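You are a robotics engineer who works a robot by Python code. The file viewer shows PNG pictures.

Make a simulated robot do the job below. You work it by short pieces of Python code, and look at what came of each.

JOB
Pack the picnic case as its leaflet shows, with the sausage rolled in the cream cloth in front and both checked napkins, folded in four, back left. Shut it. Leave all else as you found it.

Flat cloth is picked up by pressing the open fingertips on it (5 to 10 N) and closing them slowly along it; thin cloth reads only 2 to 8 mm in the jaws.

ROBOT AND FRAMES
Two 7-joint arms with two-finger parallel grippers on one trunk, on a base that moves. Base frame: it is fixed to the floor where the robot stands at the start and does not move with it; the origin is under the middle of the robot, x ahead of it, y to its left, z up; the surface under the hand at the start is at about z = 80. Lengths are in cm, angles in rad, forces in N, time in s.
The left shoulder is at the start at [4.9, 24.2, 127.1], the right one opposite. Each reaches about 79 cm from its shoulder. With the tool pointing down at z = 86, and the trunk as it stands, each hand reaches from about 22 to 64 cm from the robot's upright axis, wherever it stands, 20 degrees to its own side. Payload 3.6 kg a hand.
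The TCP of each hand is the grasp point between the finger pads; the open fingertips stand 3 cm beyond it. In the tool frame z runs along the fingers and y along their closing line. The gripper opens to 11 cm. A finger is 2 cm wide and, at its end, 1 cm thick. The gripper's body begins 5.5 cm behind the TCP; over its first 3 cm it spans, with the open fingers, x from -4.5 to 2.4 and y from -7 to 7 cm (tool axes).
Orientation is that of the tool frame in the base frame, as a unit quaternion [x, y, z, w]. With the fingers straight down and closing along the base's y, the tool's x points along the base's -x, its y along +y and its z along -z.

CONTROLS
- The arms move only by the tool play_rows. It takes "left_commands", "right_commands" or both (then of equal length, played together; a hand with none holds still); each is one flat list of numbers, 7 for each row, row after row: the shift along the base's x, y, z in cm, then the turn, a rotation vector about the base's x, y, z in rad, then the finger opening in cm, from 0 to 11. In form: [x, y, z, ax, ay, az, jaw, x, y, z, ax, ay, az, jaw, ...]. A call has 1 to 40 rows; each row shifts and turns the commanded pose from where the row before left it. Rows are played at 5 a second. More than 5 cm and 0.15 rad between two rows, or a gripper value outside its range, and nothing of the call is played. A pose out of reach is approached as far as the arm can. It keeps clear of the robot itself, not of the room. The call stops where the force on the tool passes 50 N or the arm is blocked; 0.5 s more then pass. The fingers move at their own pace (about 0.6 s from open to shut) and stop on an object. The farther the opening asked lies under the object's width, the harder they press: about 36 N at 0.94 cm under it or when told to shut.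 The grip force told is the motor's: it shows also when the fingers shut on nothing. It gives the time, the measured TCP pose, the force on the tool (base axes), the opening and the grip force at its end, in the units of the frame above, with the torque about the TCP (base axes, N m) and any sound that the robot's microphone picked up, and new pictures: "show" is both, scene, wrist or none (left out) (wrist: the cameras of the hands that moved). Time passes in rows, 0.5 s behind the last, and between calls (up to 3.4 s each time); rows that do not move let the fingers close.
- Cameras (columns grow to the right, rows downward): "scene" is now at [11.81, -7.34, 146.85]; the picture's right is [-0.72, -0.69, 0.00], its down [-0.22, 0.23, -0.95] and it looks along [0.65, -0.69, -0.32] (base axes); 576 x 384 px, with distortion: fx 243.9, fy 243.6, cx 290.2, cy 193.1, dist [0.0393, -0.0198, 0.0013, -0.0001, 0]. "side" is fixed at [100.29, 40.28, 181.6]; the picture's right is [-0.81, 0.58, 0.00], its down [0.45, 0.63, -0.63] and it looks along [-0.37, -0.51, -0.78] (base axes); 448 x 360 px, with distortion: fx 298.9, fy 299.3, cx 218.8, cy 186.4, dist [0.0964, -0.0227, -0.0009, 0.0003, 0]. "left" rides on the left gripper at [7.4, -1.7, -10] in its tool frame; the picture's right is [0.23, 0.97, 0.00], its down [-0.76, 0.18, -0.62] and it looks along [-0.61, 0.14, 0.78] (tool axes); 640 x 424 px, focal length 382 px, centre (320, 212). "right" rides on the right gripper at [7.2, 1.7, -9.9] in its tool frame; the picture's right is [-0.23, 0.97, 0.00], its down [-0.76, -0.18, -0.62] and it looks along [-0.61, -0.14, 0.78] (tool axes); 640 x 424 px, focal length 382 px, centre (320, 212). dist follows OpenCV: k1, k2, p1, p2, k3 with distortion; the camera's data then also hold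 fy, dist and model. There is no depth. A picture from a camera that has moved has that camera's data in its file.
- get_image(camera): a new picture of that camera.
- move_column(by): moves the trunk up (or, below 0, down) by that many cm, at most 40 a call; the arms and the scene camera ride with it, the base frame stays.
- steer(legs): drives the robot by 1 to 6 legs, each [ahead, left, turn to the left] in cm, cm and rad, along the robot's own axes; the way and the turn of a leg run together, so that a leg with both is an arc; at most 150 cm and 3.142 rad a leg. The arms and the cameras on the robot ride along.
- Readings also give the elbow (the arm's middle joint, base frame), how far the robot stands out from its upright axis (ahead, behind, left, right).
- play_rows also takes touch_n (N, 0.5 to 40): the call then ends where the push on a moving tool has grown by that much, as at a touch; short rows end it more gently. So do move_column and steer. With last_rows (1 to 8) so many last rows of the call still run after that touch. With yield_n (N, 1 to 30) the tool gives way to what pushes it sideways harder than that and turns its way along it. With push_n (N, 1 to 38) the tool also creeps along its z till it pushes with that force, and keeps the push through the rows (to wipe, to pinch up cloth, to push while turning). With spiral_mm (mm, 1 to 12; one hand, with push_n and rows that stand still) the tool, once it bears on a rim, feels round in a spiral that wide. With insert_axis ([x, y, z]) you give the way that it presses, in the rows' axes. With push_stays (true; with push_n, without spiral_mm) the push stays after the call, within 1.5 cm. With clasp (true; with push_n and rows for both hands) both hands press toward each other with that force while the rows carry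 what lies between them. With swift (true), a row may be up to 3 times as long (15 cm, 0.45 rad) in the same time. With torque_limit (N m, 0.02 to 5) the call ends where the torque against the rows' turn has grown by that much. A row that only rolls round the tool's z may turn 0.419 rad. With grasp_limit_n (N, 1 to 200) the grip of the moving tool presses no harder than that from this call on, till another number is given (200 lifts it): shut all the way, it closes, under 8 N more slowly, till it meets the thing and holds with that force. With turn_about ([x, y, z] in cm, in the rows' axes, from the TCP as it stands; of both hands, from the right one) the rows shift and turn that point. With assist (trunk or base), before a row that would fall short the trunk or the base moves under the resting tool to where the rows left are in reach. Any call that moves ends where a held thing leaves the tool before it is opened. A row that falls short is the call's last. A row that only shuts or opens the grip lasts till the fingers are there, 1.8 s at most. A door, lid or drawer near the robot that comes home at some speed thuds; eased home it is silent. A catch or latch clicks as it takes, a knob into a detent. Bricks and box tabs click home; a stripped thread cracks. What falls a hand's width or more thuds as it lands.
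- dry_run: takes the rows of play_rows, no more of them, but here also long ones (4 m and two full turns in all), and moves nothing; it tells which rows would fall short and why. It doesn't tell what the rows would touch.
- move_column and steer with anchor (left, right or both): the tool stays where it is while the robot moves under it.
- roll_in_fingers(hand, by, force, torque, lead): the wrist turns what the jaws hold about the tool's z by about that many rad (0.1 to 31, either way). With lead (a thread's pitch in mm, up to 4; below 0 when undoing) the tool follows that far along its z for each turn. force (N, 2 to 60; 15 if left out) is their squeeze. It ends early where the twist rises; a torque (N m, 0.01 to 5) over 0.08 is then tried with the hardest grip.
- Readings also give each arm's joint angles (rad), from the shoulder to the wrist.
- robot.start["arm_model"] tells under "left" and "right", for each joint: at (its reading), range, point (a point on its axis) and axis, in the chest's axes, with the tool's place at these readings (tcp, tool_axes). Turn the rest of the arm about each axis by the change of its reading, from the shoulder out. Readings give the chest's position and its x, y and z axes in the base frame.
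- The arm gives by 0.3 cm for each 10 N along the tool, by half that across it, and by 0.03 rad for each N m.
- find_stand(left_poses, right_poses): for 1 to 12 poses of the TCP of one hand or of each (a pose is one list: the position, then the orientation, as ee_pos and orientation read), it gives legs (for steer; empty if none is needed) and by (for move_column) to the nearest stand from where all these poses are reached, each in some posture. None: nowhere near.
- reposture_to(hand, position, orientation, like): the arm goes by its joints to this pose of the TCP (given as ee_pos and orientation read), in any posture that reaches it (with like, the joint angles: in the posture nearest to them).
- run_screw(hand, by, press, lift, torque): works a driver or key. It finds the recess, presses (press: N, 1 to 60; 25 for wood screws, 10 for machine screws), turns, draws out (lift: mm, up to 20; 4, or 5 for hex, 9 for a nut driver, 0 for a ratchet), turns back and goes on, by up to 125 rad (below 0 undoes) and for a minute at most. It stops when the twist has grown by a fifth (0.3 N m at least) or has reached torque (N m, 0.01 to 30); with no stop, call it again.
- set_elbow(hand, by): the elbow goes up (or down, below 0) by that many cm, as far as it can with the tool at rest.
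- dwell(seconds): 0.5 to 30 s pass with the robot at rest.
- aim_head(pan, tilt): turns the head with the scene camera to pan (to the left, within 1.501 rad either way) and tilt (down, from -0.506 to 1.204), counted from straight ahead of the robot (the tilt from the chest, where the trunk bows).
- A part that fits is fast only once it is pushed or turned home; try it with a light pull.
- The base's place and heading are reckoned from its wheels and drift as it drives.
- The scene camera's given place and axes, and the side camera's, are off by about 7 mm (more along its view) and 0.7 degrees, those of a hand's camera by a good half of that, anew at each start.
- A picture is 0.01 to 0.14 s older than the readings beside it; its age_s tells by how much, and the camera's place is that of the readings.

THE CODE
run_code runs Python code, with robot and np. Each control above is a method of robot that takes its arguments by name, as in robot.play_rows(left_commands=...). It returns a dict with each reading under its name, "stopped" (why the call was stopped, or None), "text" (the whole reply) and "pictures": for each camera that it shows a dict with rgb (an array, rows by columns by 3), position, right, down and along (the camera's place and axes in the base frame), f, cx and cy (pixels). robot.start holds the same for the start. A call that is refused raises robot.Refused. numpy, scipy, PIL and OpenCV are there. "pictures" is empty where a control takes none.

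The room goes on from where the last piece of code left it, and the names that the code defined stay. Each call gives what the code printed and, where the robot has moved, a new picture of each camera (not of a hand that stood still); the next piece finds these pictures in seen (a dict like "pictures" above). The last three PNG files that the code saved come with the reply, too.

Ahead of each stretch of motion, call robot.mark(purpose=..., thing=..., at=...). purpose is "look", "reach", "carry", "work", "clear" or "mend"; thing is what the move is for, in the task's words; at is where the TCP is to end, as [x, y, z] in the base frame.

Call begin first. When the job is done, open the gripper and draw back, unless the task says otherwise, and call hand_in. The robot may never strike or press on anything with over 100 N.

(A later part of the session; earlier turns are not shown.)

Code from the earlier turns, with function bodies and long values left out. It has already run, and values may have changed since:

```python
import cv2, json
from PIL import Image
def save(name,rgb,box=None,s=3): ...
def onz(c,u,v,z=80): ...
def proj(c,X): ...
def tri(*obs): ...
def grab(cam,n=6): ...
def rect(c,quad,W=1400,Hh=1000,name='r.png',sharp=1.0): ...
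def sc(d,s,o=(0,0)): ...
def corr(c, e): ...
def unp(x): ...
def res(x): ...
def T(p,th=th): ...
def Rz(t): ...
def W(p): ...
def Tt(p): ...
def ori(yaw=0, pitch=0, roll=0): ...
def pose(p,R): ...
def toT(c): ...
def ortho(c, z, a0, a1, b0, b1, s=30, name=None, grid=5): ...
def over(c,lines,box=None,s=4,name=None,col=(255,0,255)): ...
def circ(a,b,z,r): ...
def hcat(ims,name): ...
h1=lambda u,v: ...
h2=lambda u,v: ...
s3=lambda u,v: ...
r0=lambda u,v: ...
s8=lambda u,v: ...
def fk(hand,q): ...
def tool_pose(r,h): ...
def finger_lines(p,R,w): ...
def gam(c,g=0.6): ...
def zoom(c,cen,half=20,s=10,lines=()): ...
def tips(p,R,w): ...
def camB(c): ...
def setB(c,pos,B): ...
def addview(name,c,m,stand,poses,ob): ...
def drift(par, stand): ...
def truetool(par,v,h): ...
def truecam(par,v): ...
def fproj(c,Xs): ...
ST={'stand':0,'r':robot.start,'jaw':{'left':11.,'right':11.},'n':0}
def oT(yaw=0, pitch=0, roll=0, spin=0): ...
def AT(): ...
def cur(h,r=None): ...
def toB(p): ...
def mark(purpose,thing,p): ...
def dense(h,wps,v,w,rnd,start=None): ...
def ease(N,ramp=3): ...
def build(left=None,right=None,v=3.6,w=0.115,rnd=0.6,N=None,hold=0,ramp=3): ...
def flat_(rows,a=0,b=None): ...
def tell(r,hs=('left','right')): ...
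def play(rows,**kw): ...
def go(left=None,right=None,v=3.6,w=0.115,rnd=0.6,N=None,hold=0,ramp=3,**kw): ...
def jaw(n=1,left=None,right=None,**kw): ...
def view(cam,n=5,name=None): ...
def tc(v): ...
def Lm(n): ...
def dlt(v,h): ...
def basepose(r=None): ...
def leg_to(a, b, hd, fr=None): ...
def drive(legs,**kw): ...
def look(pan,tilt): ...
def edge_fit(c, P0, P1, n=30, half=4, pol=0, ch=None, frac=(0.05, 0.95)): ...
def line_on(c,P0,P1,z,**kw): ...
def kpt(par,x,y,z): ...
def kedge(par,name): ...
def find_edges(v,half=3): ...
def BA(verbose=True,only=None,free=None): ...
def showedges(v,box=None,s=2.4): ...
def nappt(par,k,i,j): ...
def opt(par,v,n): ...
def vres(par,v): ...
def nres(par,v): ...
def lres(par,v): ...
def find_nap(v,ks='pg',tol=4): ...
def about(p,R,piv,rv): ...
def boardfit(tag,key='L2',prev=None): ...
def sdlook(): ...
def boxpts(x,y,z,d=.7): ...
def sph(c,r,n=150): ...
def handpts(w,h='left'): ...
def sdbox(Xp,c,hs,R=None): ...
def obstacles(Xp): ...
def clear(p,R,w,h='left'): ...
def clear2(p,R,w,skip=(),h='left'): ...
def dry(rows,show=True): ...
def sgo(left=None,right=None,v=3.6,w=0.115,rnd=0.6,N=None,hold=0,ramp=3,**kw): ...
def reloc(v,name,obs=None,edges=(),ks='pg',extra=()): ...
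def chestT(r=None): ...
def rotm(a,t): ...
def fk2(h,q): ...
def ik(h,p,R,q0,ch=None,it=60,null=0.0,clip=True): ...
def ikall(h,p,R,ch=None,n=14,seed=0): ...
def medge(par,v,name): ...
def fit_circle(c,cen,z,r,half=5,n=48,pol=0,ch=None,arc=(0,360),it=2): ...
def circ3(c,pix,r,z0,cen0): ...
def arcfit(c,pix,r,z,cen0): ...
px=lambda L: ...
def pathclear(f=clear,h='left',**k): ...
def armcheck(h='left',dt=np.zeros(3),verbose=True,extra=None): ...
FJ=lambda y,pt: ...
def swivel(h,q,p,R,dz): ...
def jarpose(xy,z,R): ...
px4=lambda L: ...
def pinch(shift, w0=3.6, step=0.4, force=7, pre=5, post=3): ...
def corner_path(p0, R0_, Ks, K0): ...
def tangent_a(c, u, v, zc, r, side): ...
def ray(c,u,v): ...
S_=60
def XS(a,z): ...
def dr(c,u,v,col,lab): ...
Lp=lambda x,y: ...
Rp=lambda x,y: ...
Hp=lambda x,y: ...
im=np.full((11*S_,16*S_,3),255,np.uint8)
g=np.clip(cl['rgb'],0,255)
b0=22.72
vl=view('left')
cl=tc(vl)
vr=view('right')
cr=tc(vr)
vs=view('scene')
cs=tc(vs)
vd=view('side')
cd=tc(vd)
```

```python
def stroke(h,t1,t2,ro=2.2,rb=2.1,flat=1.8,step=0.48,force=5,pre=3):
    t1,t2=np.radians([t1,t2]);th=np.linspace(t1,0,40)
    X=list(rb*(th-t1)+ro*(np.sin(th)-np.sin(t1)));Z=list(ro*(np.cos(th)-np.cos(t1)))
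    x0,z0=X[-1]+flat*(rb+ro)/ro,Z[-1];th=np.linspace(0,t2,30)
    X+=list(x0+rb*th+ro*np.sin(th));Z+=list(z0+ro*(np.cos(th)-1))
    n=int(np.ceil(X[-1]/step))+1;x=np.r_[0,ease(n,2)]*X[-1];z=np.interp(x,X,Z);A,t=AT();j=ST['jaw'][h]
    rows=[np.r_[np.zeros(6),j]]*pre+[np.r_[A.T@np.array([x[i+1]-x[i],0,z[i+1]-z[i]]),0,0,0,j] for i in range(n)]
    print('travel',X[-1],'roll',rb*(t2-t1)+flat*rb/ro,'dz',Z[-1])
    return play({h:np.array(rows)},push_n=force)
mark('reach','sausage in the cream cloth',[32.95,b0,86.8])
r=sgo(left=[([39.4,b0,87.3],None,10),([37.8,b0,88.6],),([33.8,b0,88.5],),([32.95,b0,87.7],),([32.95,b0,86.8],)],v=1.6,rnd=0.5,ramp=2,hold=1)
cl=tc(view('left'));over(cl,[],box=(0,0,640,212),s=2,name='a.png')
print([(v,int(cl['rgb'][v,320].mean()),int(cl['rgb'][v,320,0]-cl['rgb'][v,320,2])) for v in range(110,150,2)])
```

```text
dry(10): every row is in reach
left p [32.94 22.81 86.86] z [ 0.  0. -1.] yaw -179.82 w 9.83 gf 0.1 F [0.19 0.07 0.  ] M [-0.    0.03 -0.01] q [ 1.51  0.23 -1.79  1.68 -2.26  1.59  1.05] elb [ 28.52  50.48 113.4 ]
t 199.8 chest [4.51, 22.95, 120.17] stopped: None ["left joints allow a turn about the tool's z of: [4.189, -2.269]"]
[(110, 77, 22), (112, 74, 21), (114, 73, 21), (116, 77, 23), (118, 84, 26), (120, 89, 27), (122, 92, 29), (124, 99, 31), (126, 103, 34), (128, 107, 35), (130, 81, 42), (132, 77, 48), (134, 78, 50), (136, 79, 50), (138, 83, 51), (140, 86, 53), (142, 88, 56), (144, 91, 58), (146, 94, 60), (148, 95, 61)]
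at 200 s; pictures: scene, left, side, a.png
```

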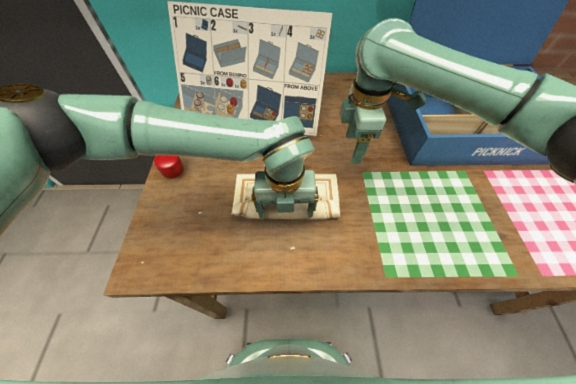

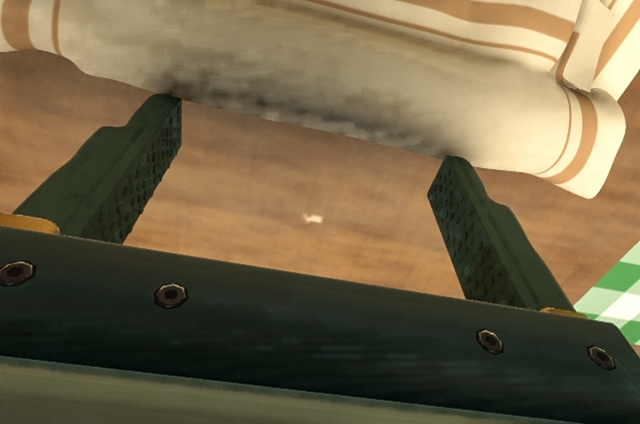

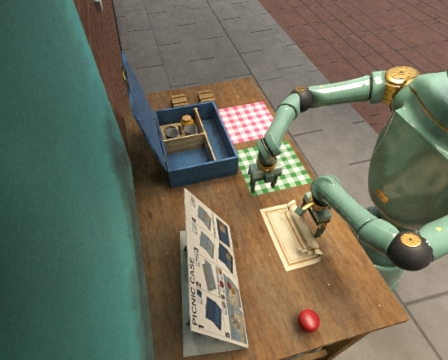

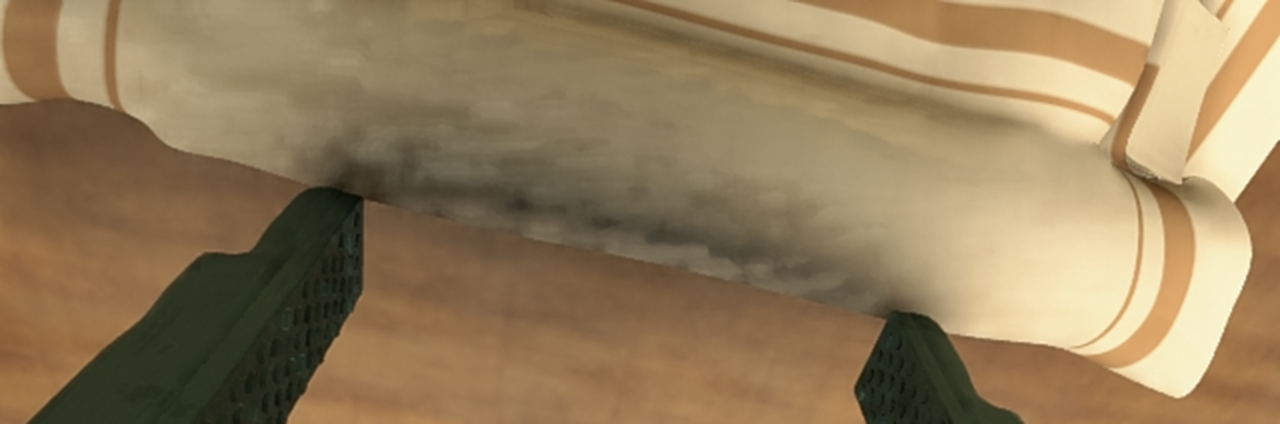

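```python
mark('work','sausage in the cream cloth',[41.6,b0,86.9])
r=stroke('left',-42,28)
def pics(bx=(380,40,640,240)):
    global cl,cr,cs,cd
    cl=tc(view('left'));cr=tc(view('right'));cs=tc(view('scene'));cd=tc(view('side'))
    over(cr,[],box=bx,s=4,name='b.png')
    hcat([over(cd,[],box=(250,180,360,280),s=6),over(cs,[],box=(220,150,360,235),s=6)],'c.png')
pics((300,30,600,230))
```

```text
travel 8.58874059073193 roll 4.2838158186134825 dz 0.3075660882393721
left p [41.55 22.83 84.53] z [-0. -0. -1.] yaw -179.93 w 9.83 gf 0.0 F [-0.94  0.5   0.3 ] M [-0.05  0.    0.  ] q [ 1.48  0.13 -1.78  1.25 -2.16  1.52  0.74] elb [ 28.6   47.16 112.3 ]
t 204.6 chest [4.51, 22.94, 120.17] stopped: None ["left joints allow a turn about the tool's z of: [3.84, -2.618]"]
at 205 s; pictures: scene, left, side, b.png, c.png
```

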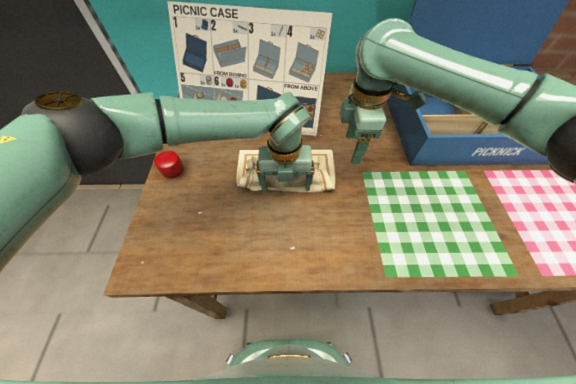

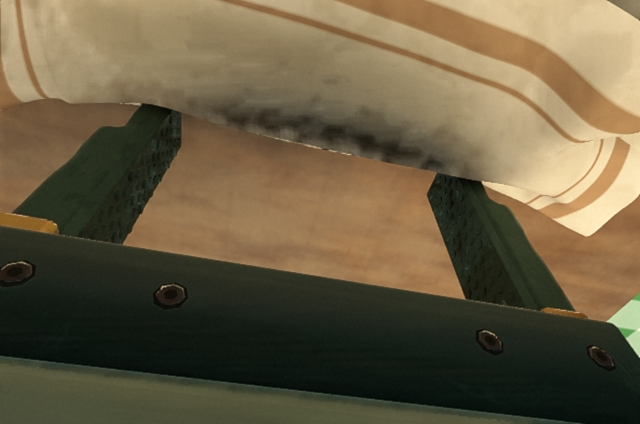

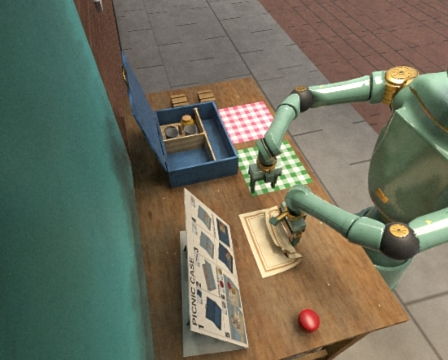

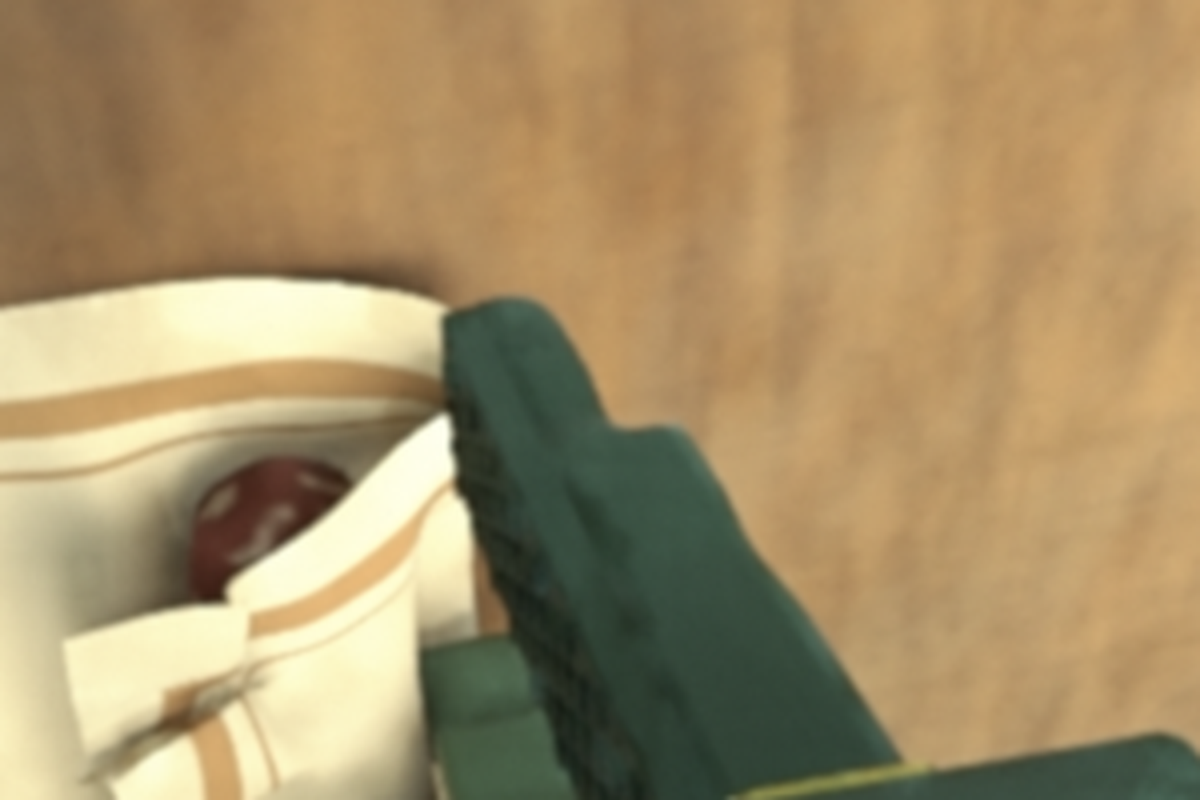

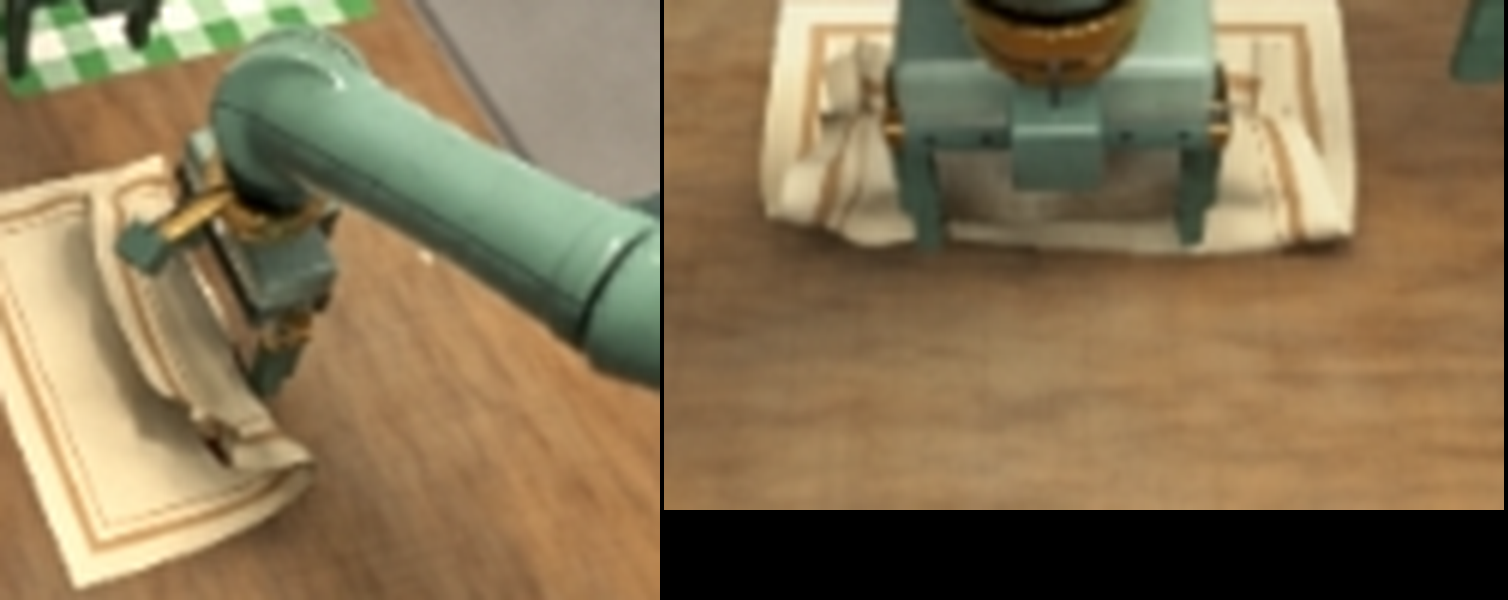

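```python
hcat([ortho(cs,80.1,35,62,3,42,18),ortho(cd,80.1,35,62,3,42,18)],'o.png')
over(cr,[],box=(160,60,480,260),s=4,name='b.png')
over(cl,[],s=2,name='a.png')
print(cl['position'],cr['position'])
print(r['text'])
```

```text
[48.6  24.31 94.51] [ 44.41  -0.71 104.98]
clock: 204.6
left_ee_pos: [47.42, 7.05, 84.53]
left_orientation: [0.984, -0.179, -0.001, 0.0]
left_ft_force: [-0.7, 0.8, 0.3]
left_wrist_torque: [-0.05, 0.02, 0.0]
left_grip_width: 9.83
left_finger_force: 0.0
left_joint angles: [1.478, 0.126, -1.78, 1.248, -2.157, 1.52, 0.744]
left_elbow: [43.9, 34.39, 112.3]
right_ee_pos: [46.04, -9.31, 94.01]
right_orientation: [-0.571, 0.821, 0.003, -0.001]
right_ft_force: [-0.1, 0.2, 0.1]
right_wrist_torque: [-0.04, -0.01, 0.01]
right_grip_width: 7.06
right_finger_force: 0.1
right_joint angles: [1.457, 0.457, -1.396, 1.377, 1.974, -1.937, -0.066]
right_elbow: [19.62, -21.19, 113.2]
left joints allow a turn about the tool's z of: [3.84, -2.618]
trunk travel left (down, up): [-31.5, 44.8]
robot x, y, heading: [-0.15, 25.03, -0.38]
stands out: [61.0, 32.0, 32.0, 43.0]
chest position: [4.51, 22.94, 120.17]
chest axes: [[0.9202, -0.3676, -0.1347], [0.371, 0.9286, 0.0001], [0.1251, -0.0501, 0.9909]]
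head pan, tilt: [0.0, 1.0]
at 205 s; pictures: o.png, b.png, a.png
```

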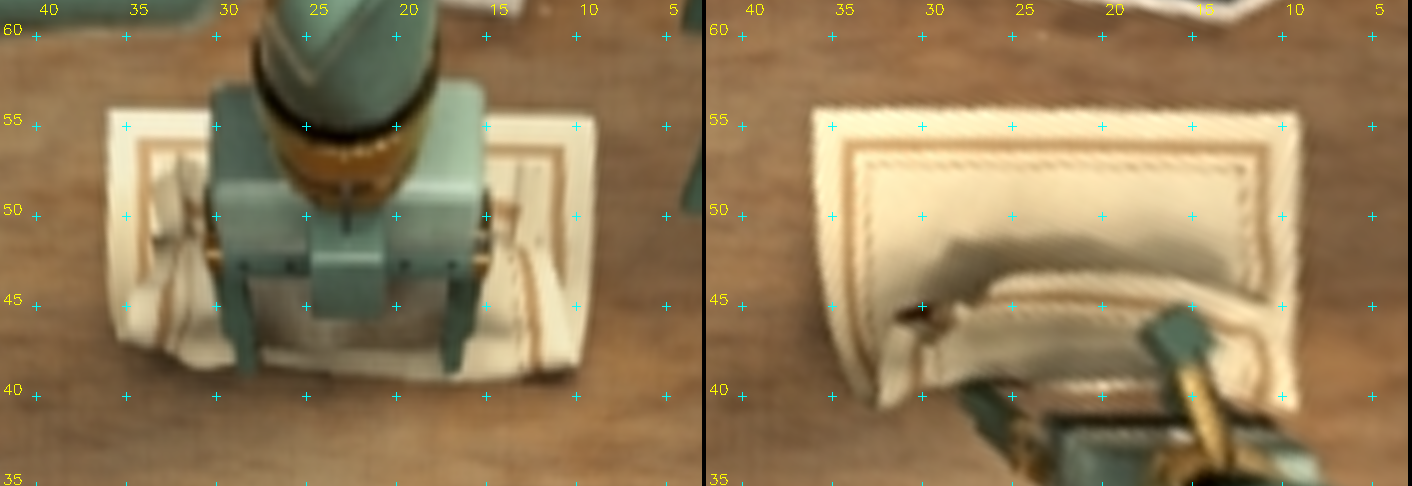

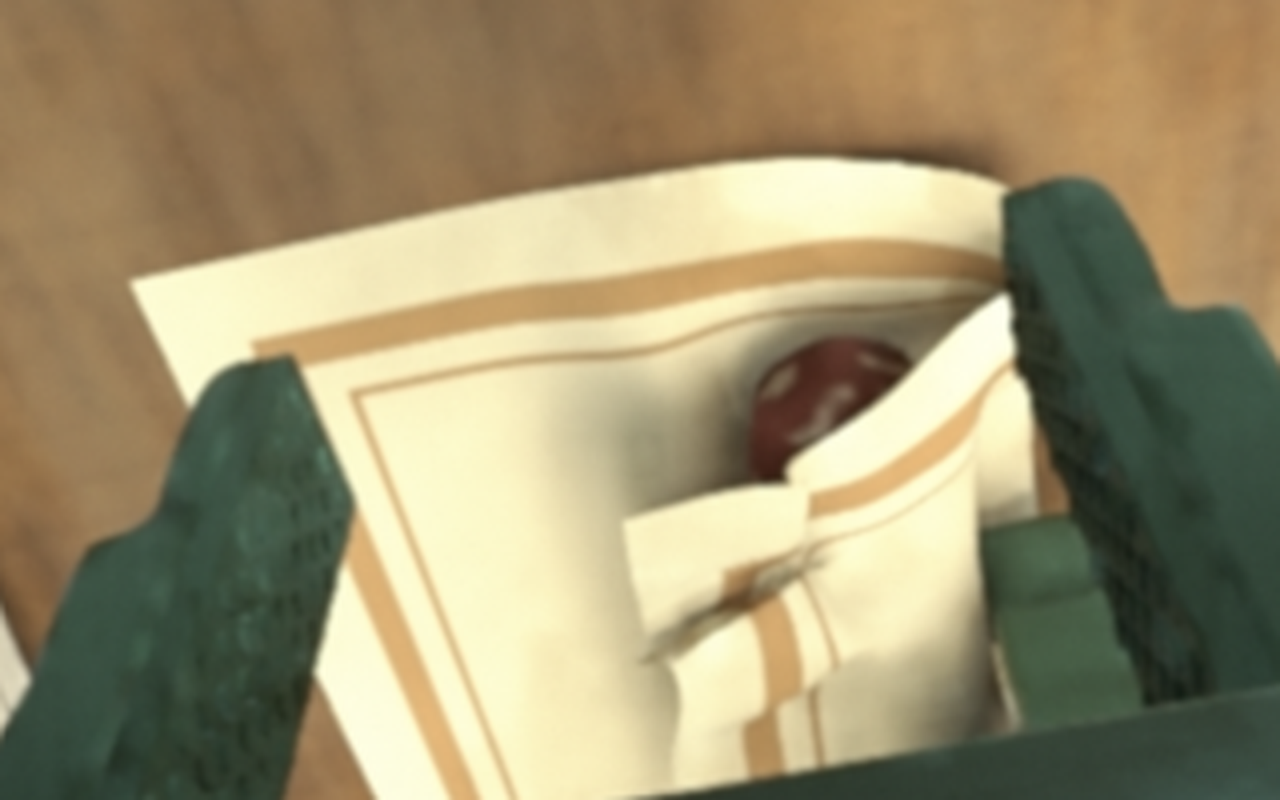

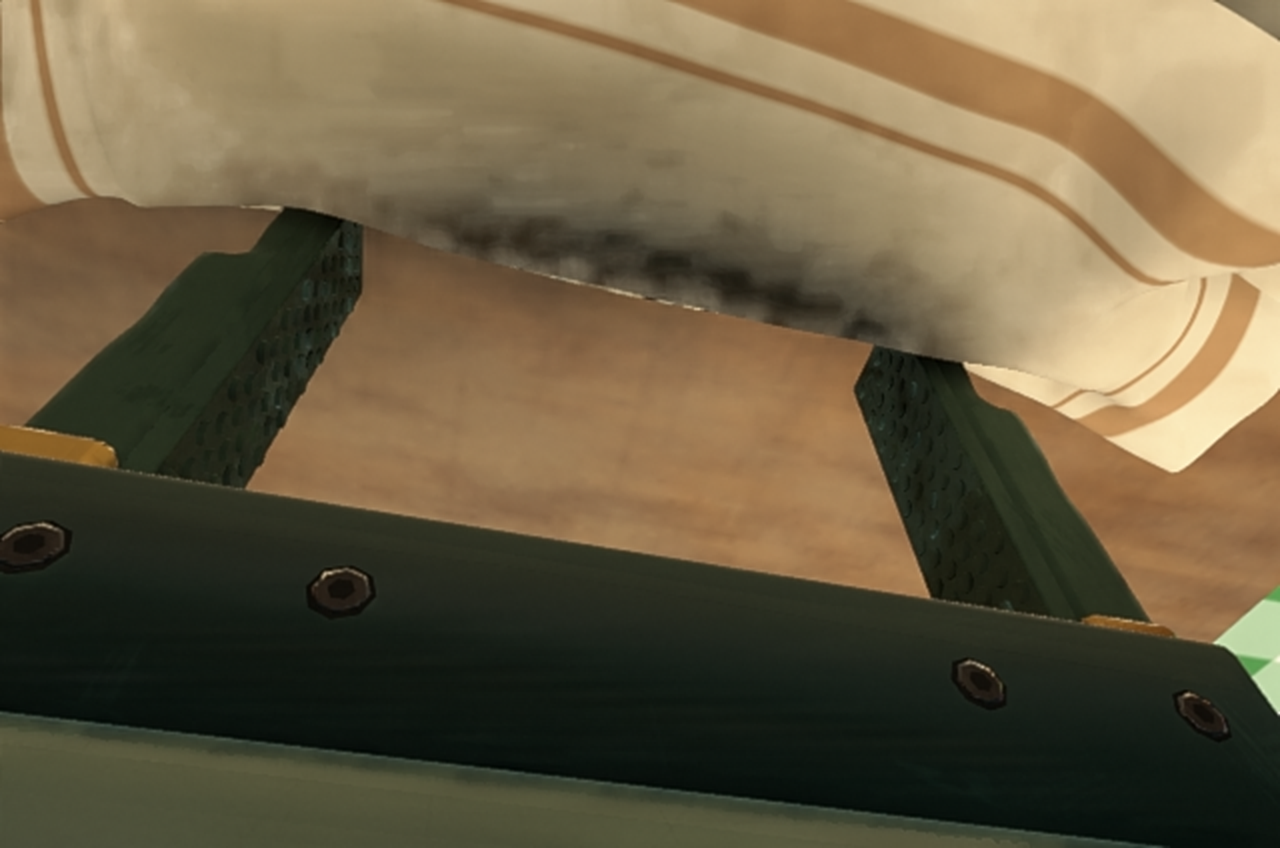

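```python
print('flap corner',tri((cr,160+625/4,60+520/4),(cs,220+(1283-664)/6,150+45/6)))
for u,v in((625,520),(645,660),(678,700),(672,790)):
    p,d=ray(cr,160+u/4,60+v/4);print([(p+d*(z-p[2])/d[2]).round(1) for z in(83,85,87)])
for b_,a_ in((25,46.5),(20,47.0),(15,46.3)):
    p=cd['position'];d=np.array([a_,b_,80.1])-p;print([(p+d*(z-p[2])/d[2]).round(1) for z in(83,85,87)])
def plank(ac,s,pt=75,ro=2.2,zc=82.1,up=0):
    p=np.radians(pt);d=np.array([np.sin(p),0,-np.cos(p)]);n=np.array([np.cos(p),0,np.sin(p)])
    return np.array([ac,b0,zc+up])+(ro+1)*n+(s-3)*d
for ac in(34,36.5,39):
    rows=build(left=[([41.5,b0,90],None,10),(plank(ac,.8,up=1),FJ(0,75)),(plank(ac+5,5.8),)]);print(ac,plank(ac,.8));dry(rows)
```

```text
flap corner (array([47.88, 12.86, 85.4 ]), [0.09, 0.09])
[array([48.2, 14.4, 83. ]), array([47.9, 13.1, 85. ]), array([47.5, 11.7, 87. ])]
[array([48.6, 17.7, 83. ]), array([48.2, 16. , 85. ]), array([47.9, 14.3, 87. ])]
[array([48.2, 18.8, 83. ]), array([47.9, 17. , 85. ]), array([47.5, 15.3, 87. ])]
[array([48.9, 21.2, 83. ]), array([48.5, 19.2, 85. ]), array([48.1, 17.2, 87. ])]
[array([47.5, 26.3, 83. ]), array([48.2, 27.3, 85. ]), array([48.9, 28.2, 87. ])]
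[array([48. , 21.5, 83. ]), array([48.7, 22.5, 85. ]), array([49.3, 23.5, 87. ])]
[array([47.3, 16.6, 83. ]), array([48. , 17.7, 85. ]), array([48.7, 18.9, 87. ])]
34 [32.7  22.72 85.76]
dry(18): left hand would fall short: row 11, 12, 13, 14, 15 (row 11: joint 3, 5 at its end (1 is at the shoulder); short by 0.4 cm and 0.052 rad; another posture of the arm reaches the last pose; with assist the robot looks for a place from which the rows are in reach)
36.5 [35.2  22.72 85.76]
dry(18): left hand would fall short: row 11, 12, 13, 14, 15 (row 11: joint 3, 5 at its end (1 is at the shoulder); short by 0.3 cm and 0.052 rad; another posture of the arm reaches the last pose; with assist the robot looks for a place from which the rows are in reach)
39 [37.7  22.72 85.76]
dry(18): left hand would fall short: row 12, 13, 14, 15 (row 12: joint 3, 5 at its end (1 is at the shoulder); short by 0.5 cm and 0.105 rad; another posture of the arm reaches the last pose; with assist the robot looks for a place from which the rows are in reach)
at 205 s; pictures: scene, side
```

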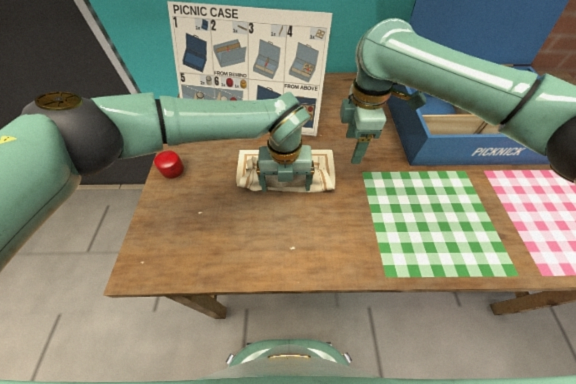

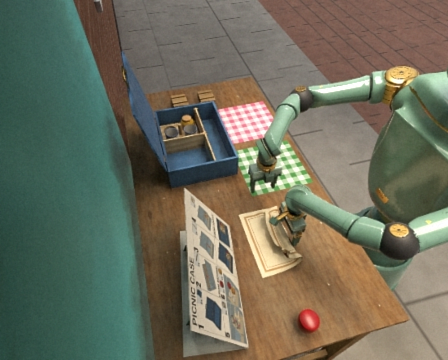

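```python
print([ (j['range']) for j in robot.start['arm_model']['left']['joints']] if 'joints' in robot.start['arm_model']['left'] else robot.start['arm_model']['left'])
for pt in(50,60,65,70):
  for ac in(36.5,42):
    rows=build(left=[([41.5,b0,90],None,10),(plank(ac,.8,pt,up=1),FJ(0,pt)),(plank(ac+5,5.8,pt),)]);print('L',pt,ac,end=' ');dry(rows)
for pt in(60,70,75):
  for ac in(36.5,42):
    rows=build(right=[([40,12,92],FJ(0,20),10),(plank(ac,.8,pt,up=1),FJ(0,pt)),(plank(ac+5,5.8,pt),)]);print('R',pt,ac,end=' ');dry(rows)
```

```text
{'at': [2.27696, 0.03142, -1.68896, 1.31825, -1.6085, 2.00678, -2.52671], 'range': [[-1.15192, 2.96706], [-0.40143, 2.56563], [-2.56563, 2.56563], [0.03491, 2.51327], [-2.86234, 2.86234], [-2.86234, 2.86234], [-3.00197, 3.00197]], 'point': [[1.95, 17.39, 0.02], [1.95, 24.2, 0.02], [9.07, 24.49, 6.09], [25.97, 22.28, 20.06], [30.68, 14.31, 22.82], [36.3, -4.36, 24.68], [36.76, -4.38, 19.2]], 'axis': [[0.0, -1.0, 0.0002], [-0.6492, 0.0002, 0.7606], [-0.7603, -0.0315, -0.6488], [0.6418, 0.1176, -0.7578], [-0.287, 0.9532, -0.0952], [0.4508, 0.714, 0.5357], [-0.0826, 0.0049, 0.9966]], 'slides': [False, False, False, False, False, False, False], 'tcp': [37.87, -4.45, 5.75], 'tool_axes': [[-0.9966, -0.0084, -0.0825], [-0.008, 1.0, -0.0055], [0.0826, -0.0049, -0.9966]]}
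L 50 36.5 dry(15): every row is in reach
L 50 42 dry(15): every row is in reach
L 60 36.5 dry(16): left hand would fall short: row 12, 13 (row 12: joint 3, 5 at its end (1 is at the shoulder); short by 0.6 cm and 0.087 rad; another posture of the arm reaches the last pose; with assist the robot looks for a place from which the rows are in reach)
L 60 42 dry(16): left hand would fall short: row 12, 13 (row 12: joint 3, 5 at its end (1 is at the shoulder); short by 0.9 cm and 0.087 rad; another posture of the arm reaches the last pose; with assist the robot looks for a place from which the rows are in reach)
L 65 36.5 dry(17): left hand would fall short: row 12, 13, 14 (row 12: joint 3, 5 at its end (1 is at the shoulder); short by 0.7 cm and 0.122 rad; another posture of the arm reaches the last pose; with assist the robot looks for a place from which the rows are in reach)
L 65 42 dry(17): left hand would fall short: row 12, 13 (row 12: joint 3, 5 at its end (1 is at the shoulder); short by 0.4 cm and 0.105 rad; another posture of the arm reaches the last pose; with assist the robot looks for a place from which the rows are in reach)
L 70 36.5 dry(18): left hand would fall short: row 12, 13, 14, 15 (row 12: joint 3, 5 at its end (1 is at the shoulder); short by 0.6 cm and 0.105 rad; another posture of the arm reaches the last pose; with assist the robot looks for a place from which the rows are in reach)
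L 70 42 dry(18): left hand would fall short: row 12, 13, 14 (row 12: joint 3, 5 at its end (1 is at the shoulder); short by 0.3 cm and 0.087 rad; another posture of the arm reaches the last pose; with assist the robot looks for a place from which the rows are in reach)
R 60 36.5 dry(25): every row is in reach
R 60 42 dry(25): right hand would fall short: row 21, 22, 23, 24, 25 (row 21: the arm would meet the other arm; short by 1.2 cm and 0.052 rad; the last pose is in reach with the trunk moved by 5.0 cm; with assist the robot looks for a place from which the rows are in reach)
R 70 36.5 dry(27): every row is in reach
R 70 42 dry(27): right hand would fall short: row 25, 27 (row 25: the arm would meet the other arm; short by 1.6 cm and 0.0 rad; the last pose is in reach with the trunk moved by 5.0 cm; with assist the robot looks for a place from which the rows are in reach)
R 75 36.5 dry(27): every row is in reach
R 75 42 dry(27): right hand would fall short: row 27 (row 27: the arm would meet the other arm; short by 1.0 cm and 0.0 rad; the last pose is in reach with the trunk moved by 5.0 cm; with assist the robot looks for a place from which the rows are in reach)
at 205 s; pictures: scene, side
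```

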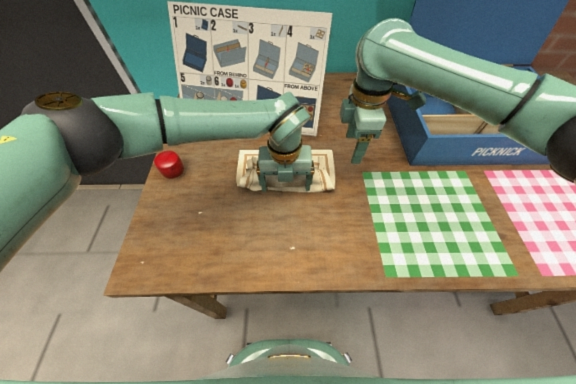

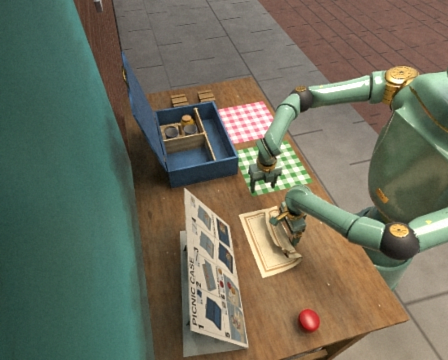

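```python
rows=build(right=[([40,14,92],FJ(0,25),10),(plank(36,.8,75,up=1),FJ(0,75)),(plank(41,5.8,75),)],N=14);_=armcheck('right')
rows=build(left=[([37,b0,90],None,10),(plank(36,.8,75,up=1),FJ(0,75)),(plank(41,5.8,75),)],N=12);_=armcheck('left')
```

```text
[46.  7. 94.] (11.0, 'fin', 'table') arm 21.2 case err 0.00 [ 1.5  0.5 -1.4  1.4  2.  -1.9 -0.1] [ 26. -13. 113.]
[45.8  7.3 93.9] (10.9, 'fin', 'table') arm 21.4 case err 0.00 [ 1.5  0.5 -1.4  1.4  2.  -1.9 -0.1] [ 26. -13. 113.]
[45.3  7.9 93.7] (10.6, 'fin', 'table') arm 21.7 case err 0.00 [ 1.5  0.5 -1.4  1.5  1.9 -1.9 -0.2] [ 26. -13. 113.]
[44.4  8.9 93.5] (10.1, 'fin', 'table') arm 22.1 case err 0.00 [ 1.5  0.5 -1.4  1.5  1.8 -1.9 -0.3] [ 26. -13. 113.]
[43.5 10.  93.2] (9.6, 'fin', 'table') arm 22.3 case err 0.00 [ 1.4  0.5 -1.5  1.6  1.8 -1.9 -0.5] [ 25. -13. 113.]
[42.6 11.  92.9] (9.3, 'fin', 'table') arm 22.5 case err 0.00 [ 1.4  0.5 -1.5  1.7  1.7 -1.9 -0.6] [ 25. -13. 112.]
[41.7 12.1 92.6] (9.0, 'fin', 'table') arm 22.7 case err 0.00 [ 1.4  0.5 -1.5  1.8  1.6 -1.9 -0.8] [ 25. -13. 112.]
[40.8 13.1 92.3] (8.9, 'fin', 'table') arm 22.8 case err 0.00 [ 1.4  0.5 -1.5  1.9  1.5 -1.8 -1. ] [ 25. -14. 111.]
[39.8 14.4 91.7] (8.6, 'fin', 'table') arm 22.9 case err 0.00 [ 1.4  0.5 -1.5  1.9  1.3 -1.8 -1.1] [ 24. -14. 110.]
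[38.3 16.7 90.3] (7.5, 'fin', 'table') arm 20.1 table err 0.00 [ 1.3  0.4 -1.6  2.   1.  -1.9 -0.9] [ 24. -12. 107.]
[36.9 19.2 88.9] (6.4, 'fin', 'table') arm 15.6 table err 0.00 [ 1.2  0.3 -1.7  2.   0.7 -2.  -0.8] [ 23. -10. 104.]
[35.4 21.6 87.4] (5.3, 'body', 'table') arm 10.2 table err 0.00 [ 1.   0.2 -1.8  1.9  0.4 -2.1 -0.7] [ 21.  -7. 100.]
[38.2 22.7 86. ] (3.1, 'body', 'table') arm 6.6 table err 0.00 [ 1.   0.2 -1.8  1.7  0.2 -2.  -0.7] [21. -5. 99.]
[42.6 22.7 84.9] (2.0, 'body', 'table') arm 5.6 table err 0.00 [ 1.1  0.2 -1.8  1.5  0.1 -1.8 -0.7] [ 22.  -4. 100.]
[44.5 22.7 84.5] (1.6, 'body', 'table') arm 5.1 table err 0.00 [ 1.1  0.1 -1.8  1.5  0.1 -1.7 -0.8] [ 22.  -4. 100.]
[41.5 22.8 84.5] (1.6, 'fin', 'table') arm 19.3 table err 0.00 [ 1.5  0.1 -1.8  1.2 -2.1  1.5  0.8] [ 29.  47. 113.]
[40.5 22.8 85.8] (2.8, 'fin', 'table') arm 20.5 table err 0.00 [ 1.5  0.1 -1.8  1.3 -2.1  1.5  0.8] [ 29.  48. 114.]
[38.3 22.8 88.4] (5.4, 'fin', 'table') arm 23.1 table err 0.00 [ 1.6  0.2 -1.8  1.5 -2.1  1.5  0.9] [ 29.  49. 116.]
[36.8 22.7 89.7] (6.6, 'fin', 'table') arm 24.3 table err 0.00 [ 1.7  0.2 -1.9  1.7 -2.2  1.5  1.1] [ 29.  50. 117.]
[36.4 22.7 89.2] (6.1, 'fin', 'table') arm 23.0 table err 0.00 [ 1.7  0.2 -2.   1.8 -2.4  1.4  1.3] [ 29.  49. 118.]
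[36.1 22.7 88.7] (5.7, 'fin', 'table') arm 21.1 table err 0.00 [ 1.7  0.1 -2.1  1.9 -2.7  1.5  1.6] [ 30.  48. 120.]
[35.8 22.7 88.3] (5.4, 'fin', 'table') arm 18.5 table err 0.02 [ 1.8  0.  -2.3  1.9 -2.9  1.5  1.8] [ 29.  44. 121.]
[35.4 22.7 87.8] (5.2, 'fin', 'table') arm 15.4 table err 0.89 [ 2.  -0.3 -2.5  1.9 -2.9  1.5  2.3] [ 27.  35. 125.]
[35.1 22.7 87.3] (5.1, 'fin', 'table') arm 13.7 table err 4.83 [ 1.9 -0.4 -2.6  1.9 -2.9  1.7  2.4] [ 26.  33. 124.]
[35.3 22.7 86.7] (4.1, 'body', 'table') arm 11.9 table err 10.83 [ 1.8 -0.4 -2.6  1.9 -2.9  1.9  2.4] [ 26.  33. 121.]
[39.4 22.7 85.7] (2.8, 'body', 'table') arm 10.8 table err 11.00 [ 1.8 -0.4 -2.6  1.7 -2.9  1.8  2.4] [ 26.  33. 120.]
[43.  22.7 84.8] (1.9, 'body', 'table') arm 10.2 table err 12.63 [ 1.8 -0.4 -2.6  1.6 -2.9  1.7  2.4] [ 26.  33. 119.]
[44.5 22.7 84.5] (1.6, 'body', 'table') arm 9.9 table err 13.55 [ 1.7 -0.4 -2.6  1.5 -2.9  1.6  2.4] [ 26.  33. 118.]
at 205 s; pictures: none, as the robot has not moved
```

```python
mark('mend','cream cloth flap',[39.0,b0,83.9])
r=sgo(left=[([41.5,b0,88.2],None,10),([43,b0,89.8],),([46.5,b0,90.0],),([47.8,b0,89.0],),([47.8,b0,84.0],)],v=1.1,rnd=0.5,ramp=2,touch_n=6)
pics((160,60,480,260))
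```

```text
dry(16): every row is in reach
left p [47.81 22.7  84.  ] z [-0.  0. -1.] yaw -179.82 w 9.83 gf 0.1 F [-0.07  0.19  0.3 ] M [-0.03 -0.    0.  ] q [ 1.46 -0.04 -1.77  0.79 -2.06  1.51  0.45] elb [ 28.07  42.08 111.81]
t 211.6 chest [4.53, 22.93, 120.17] stopped: None ["left joints allow a turn about the tool's z of: [3.491, -2.618]"]
at 212 s; pictures: scene, left, side, b.png, c.png
```

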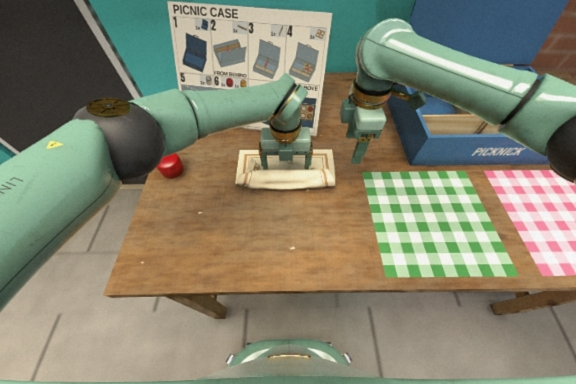

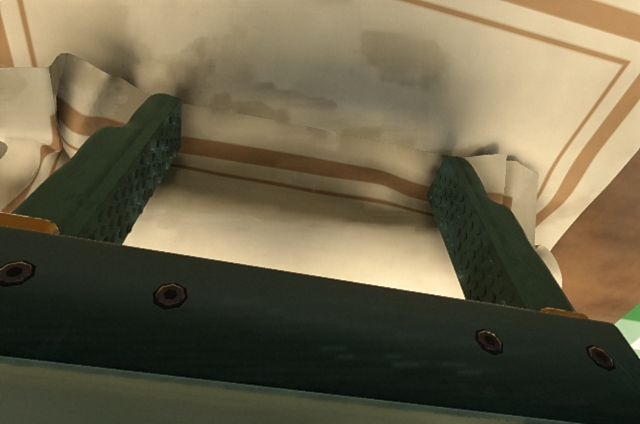

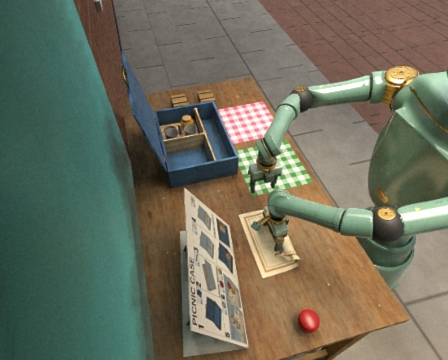

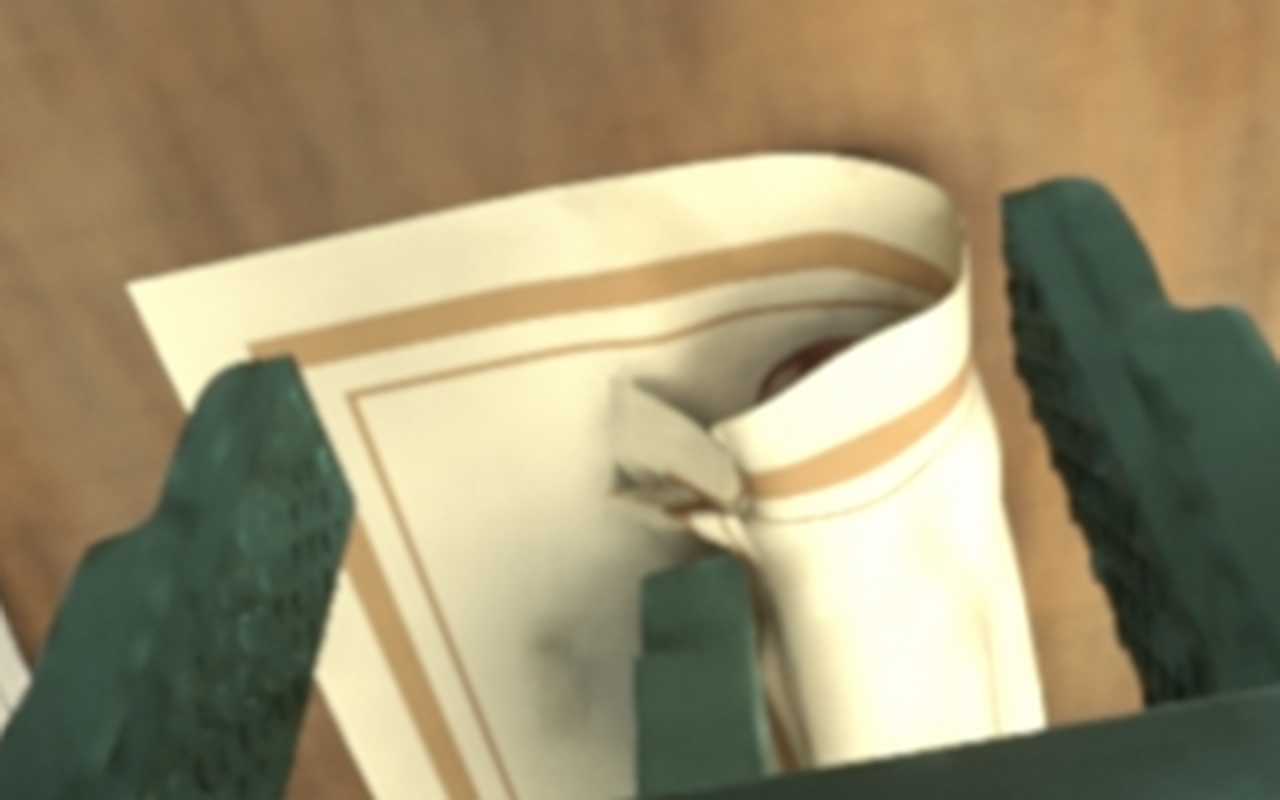

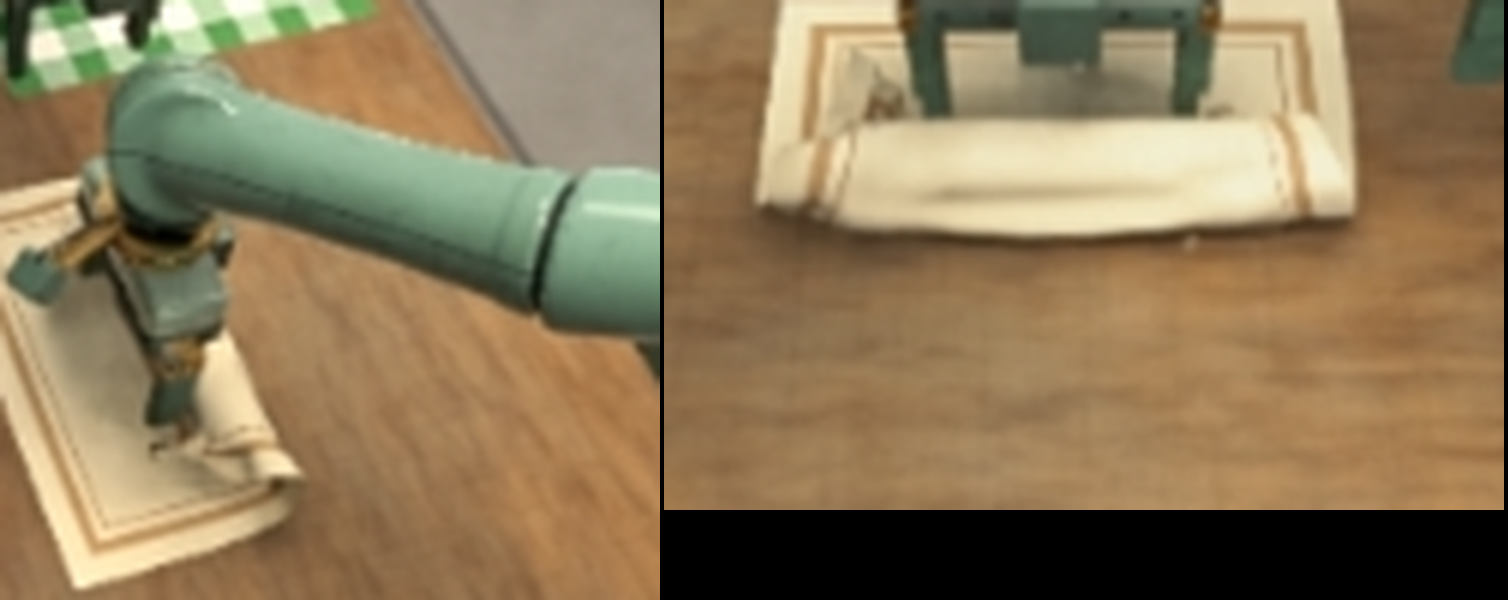

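```python
r=sgo(left=[([38.6,b0,83.95],None,10)],v=0.9,ramp=2,hold=1)
pics((300,30,620,230))
hcat([ortho(cs,80.1,28,55,3,42,18),ortho(cd,80.1,28,55,3,42,18)],'o.png')
```

```text
dry(13): every row is in reach
left p [38.63 22.74 83.99] z [ 0.  0. -1.] yaw -179.82 w 9.83 gf 0.1 F [ 0.8  -0.13  0.1 ] M [ 0.01  0.01 -0.01] q [ 1.48  0.16 -1.81  1.39 -2.19  1.5   0.87] elb [ 28.48  48.3  112.19]
t 214.2 chest [4.52, 22.94, 120.17] stopped: None ["left joints allow a turn about the tool's z of: [4.014, -2.443]"]
at 214 s; pictures: scene, left, side, b.png, c.png, o.png
```

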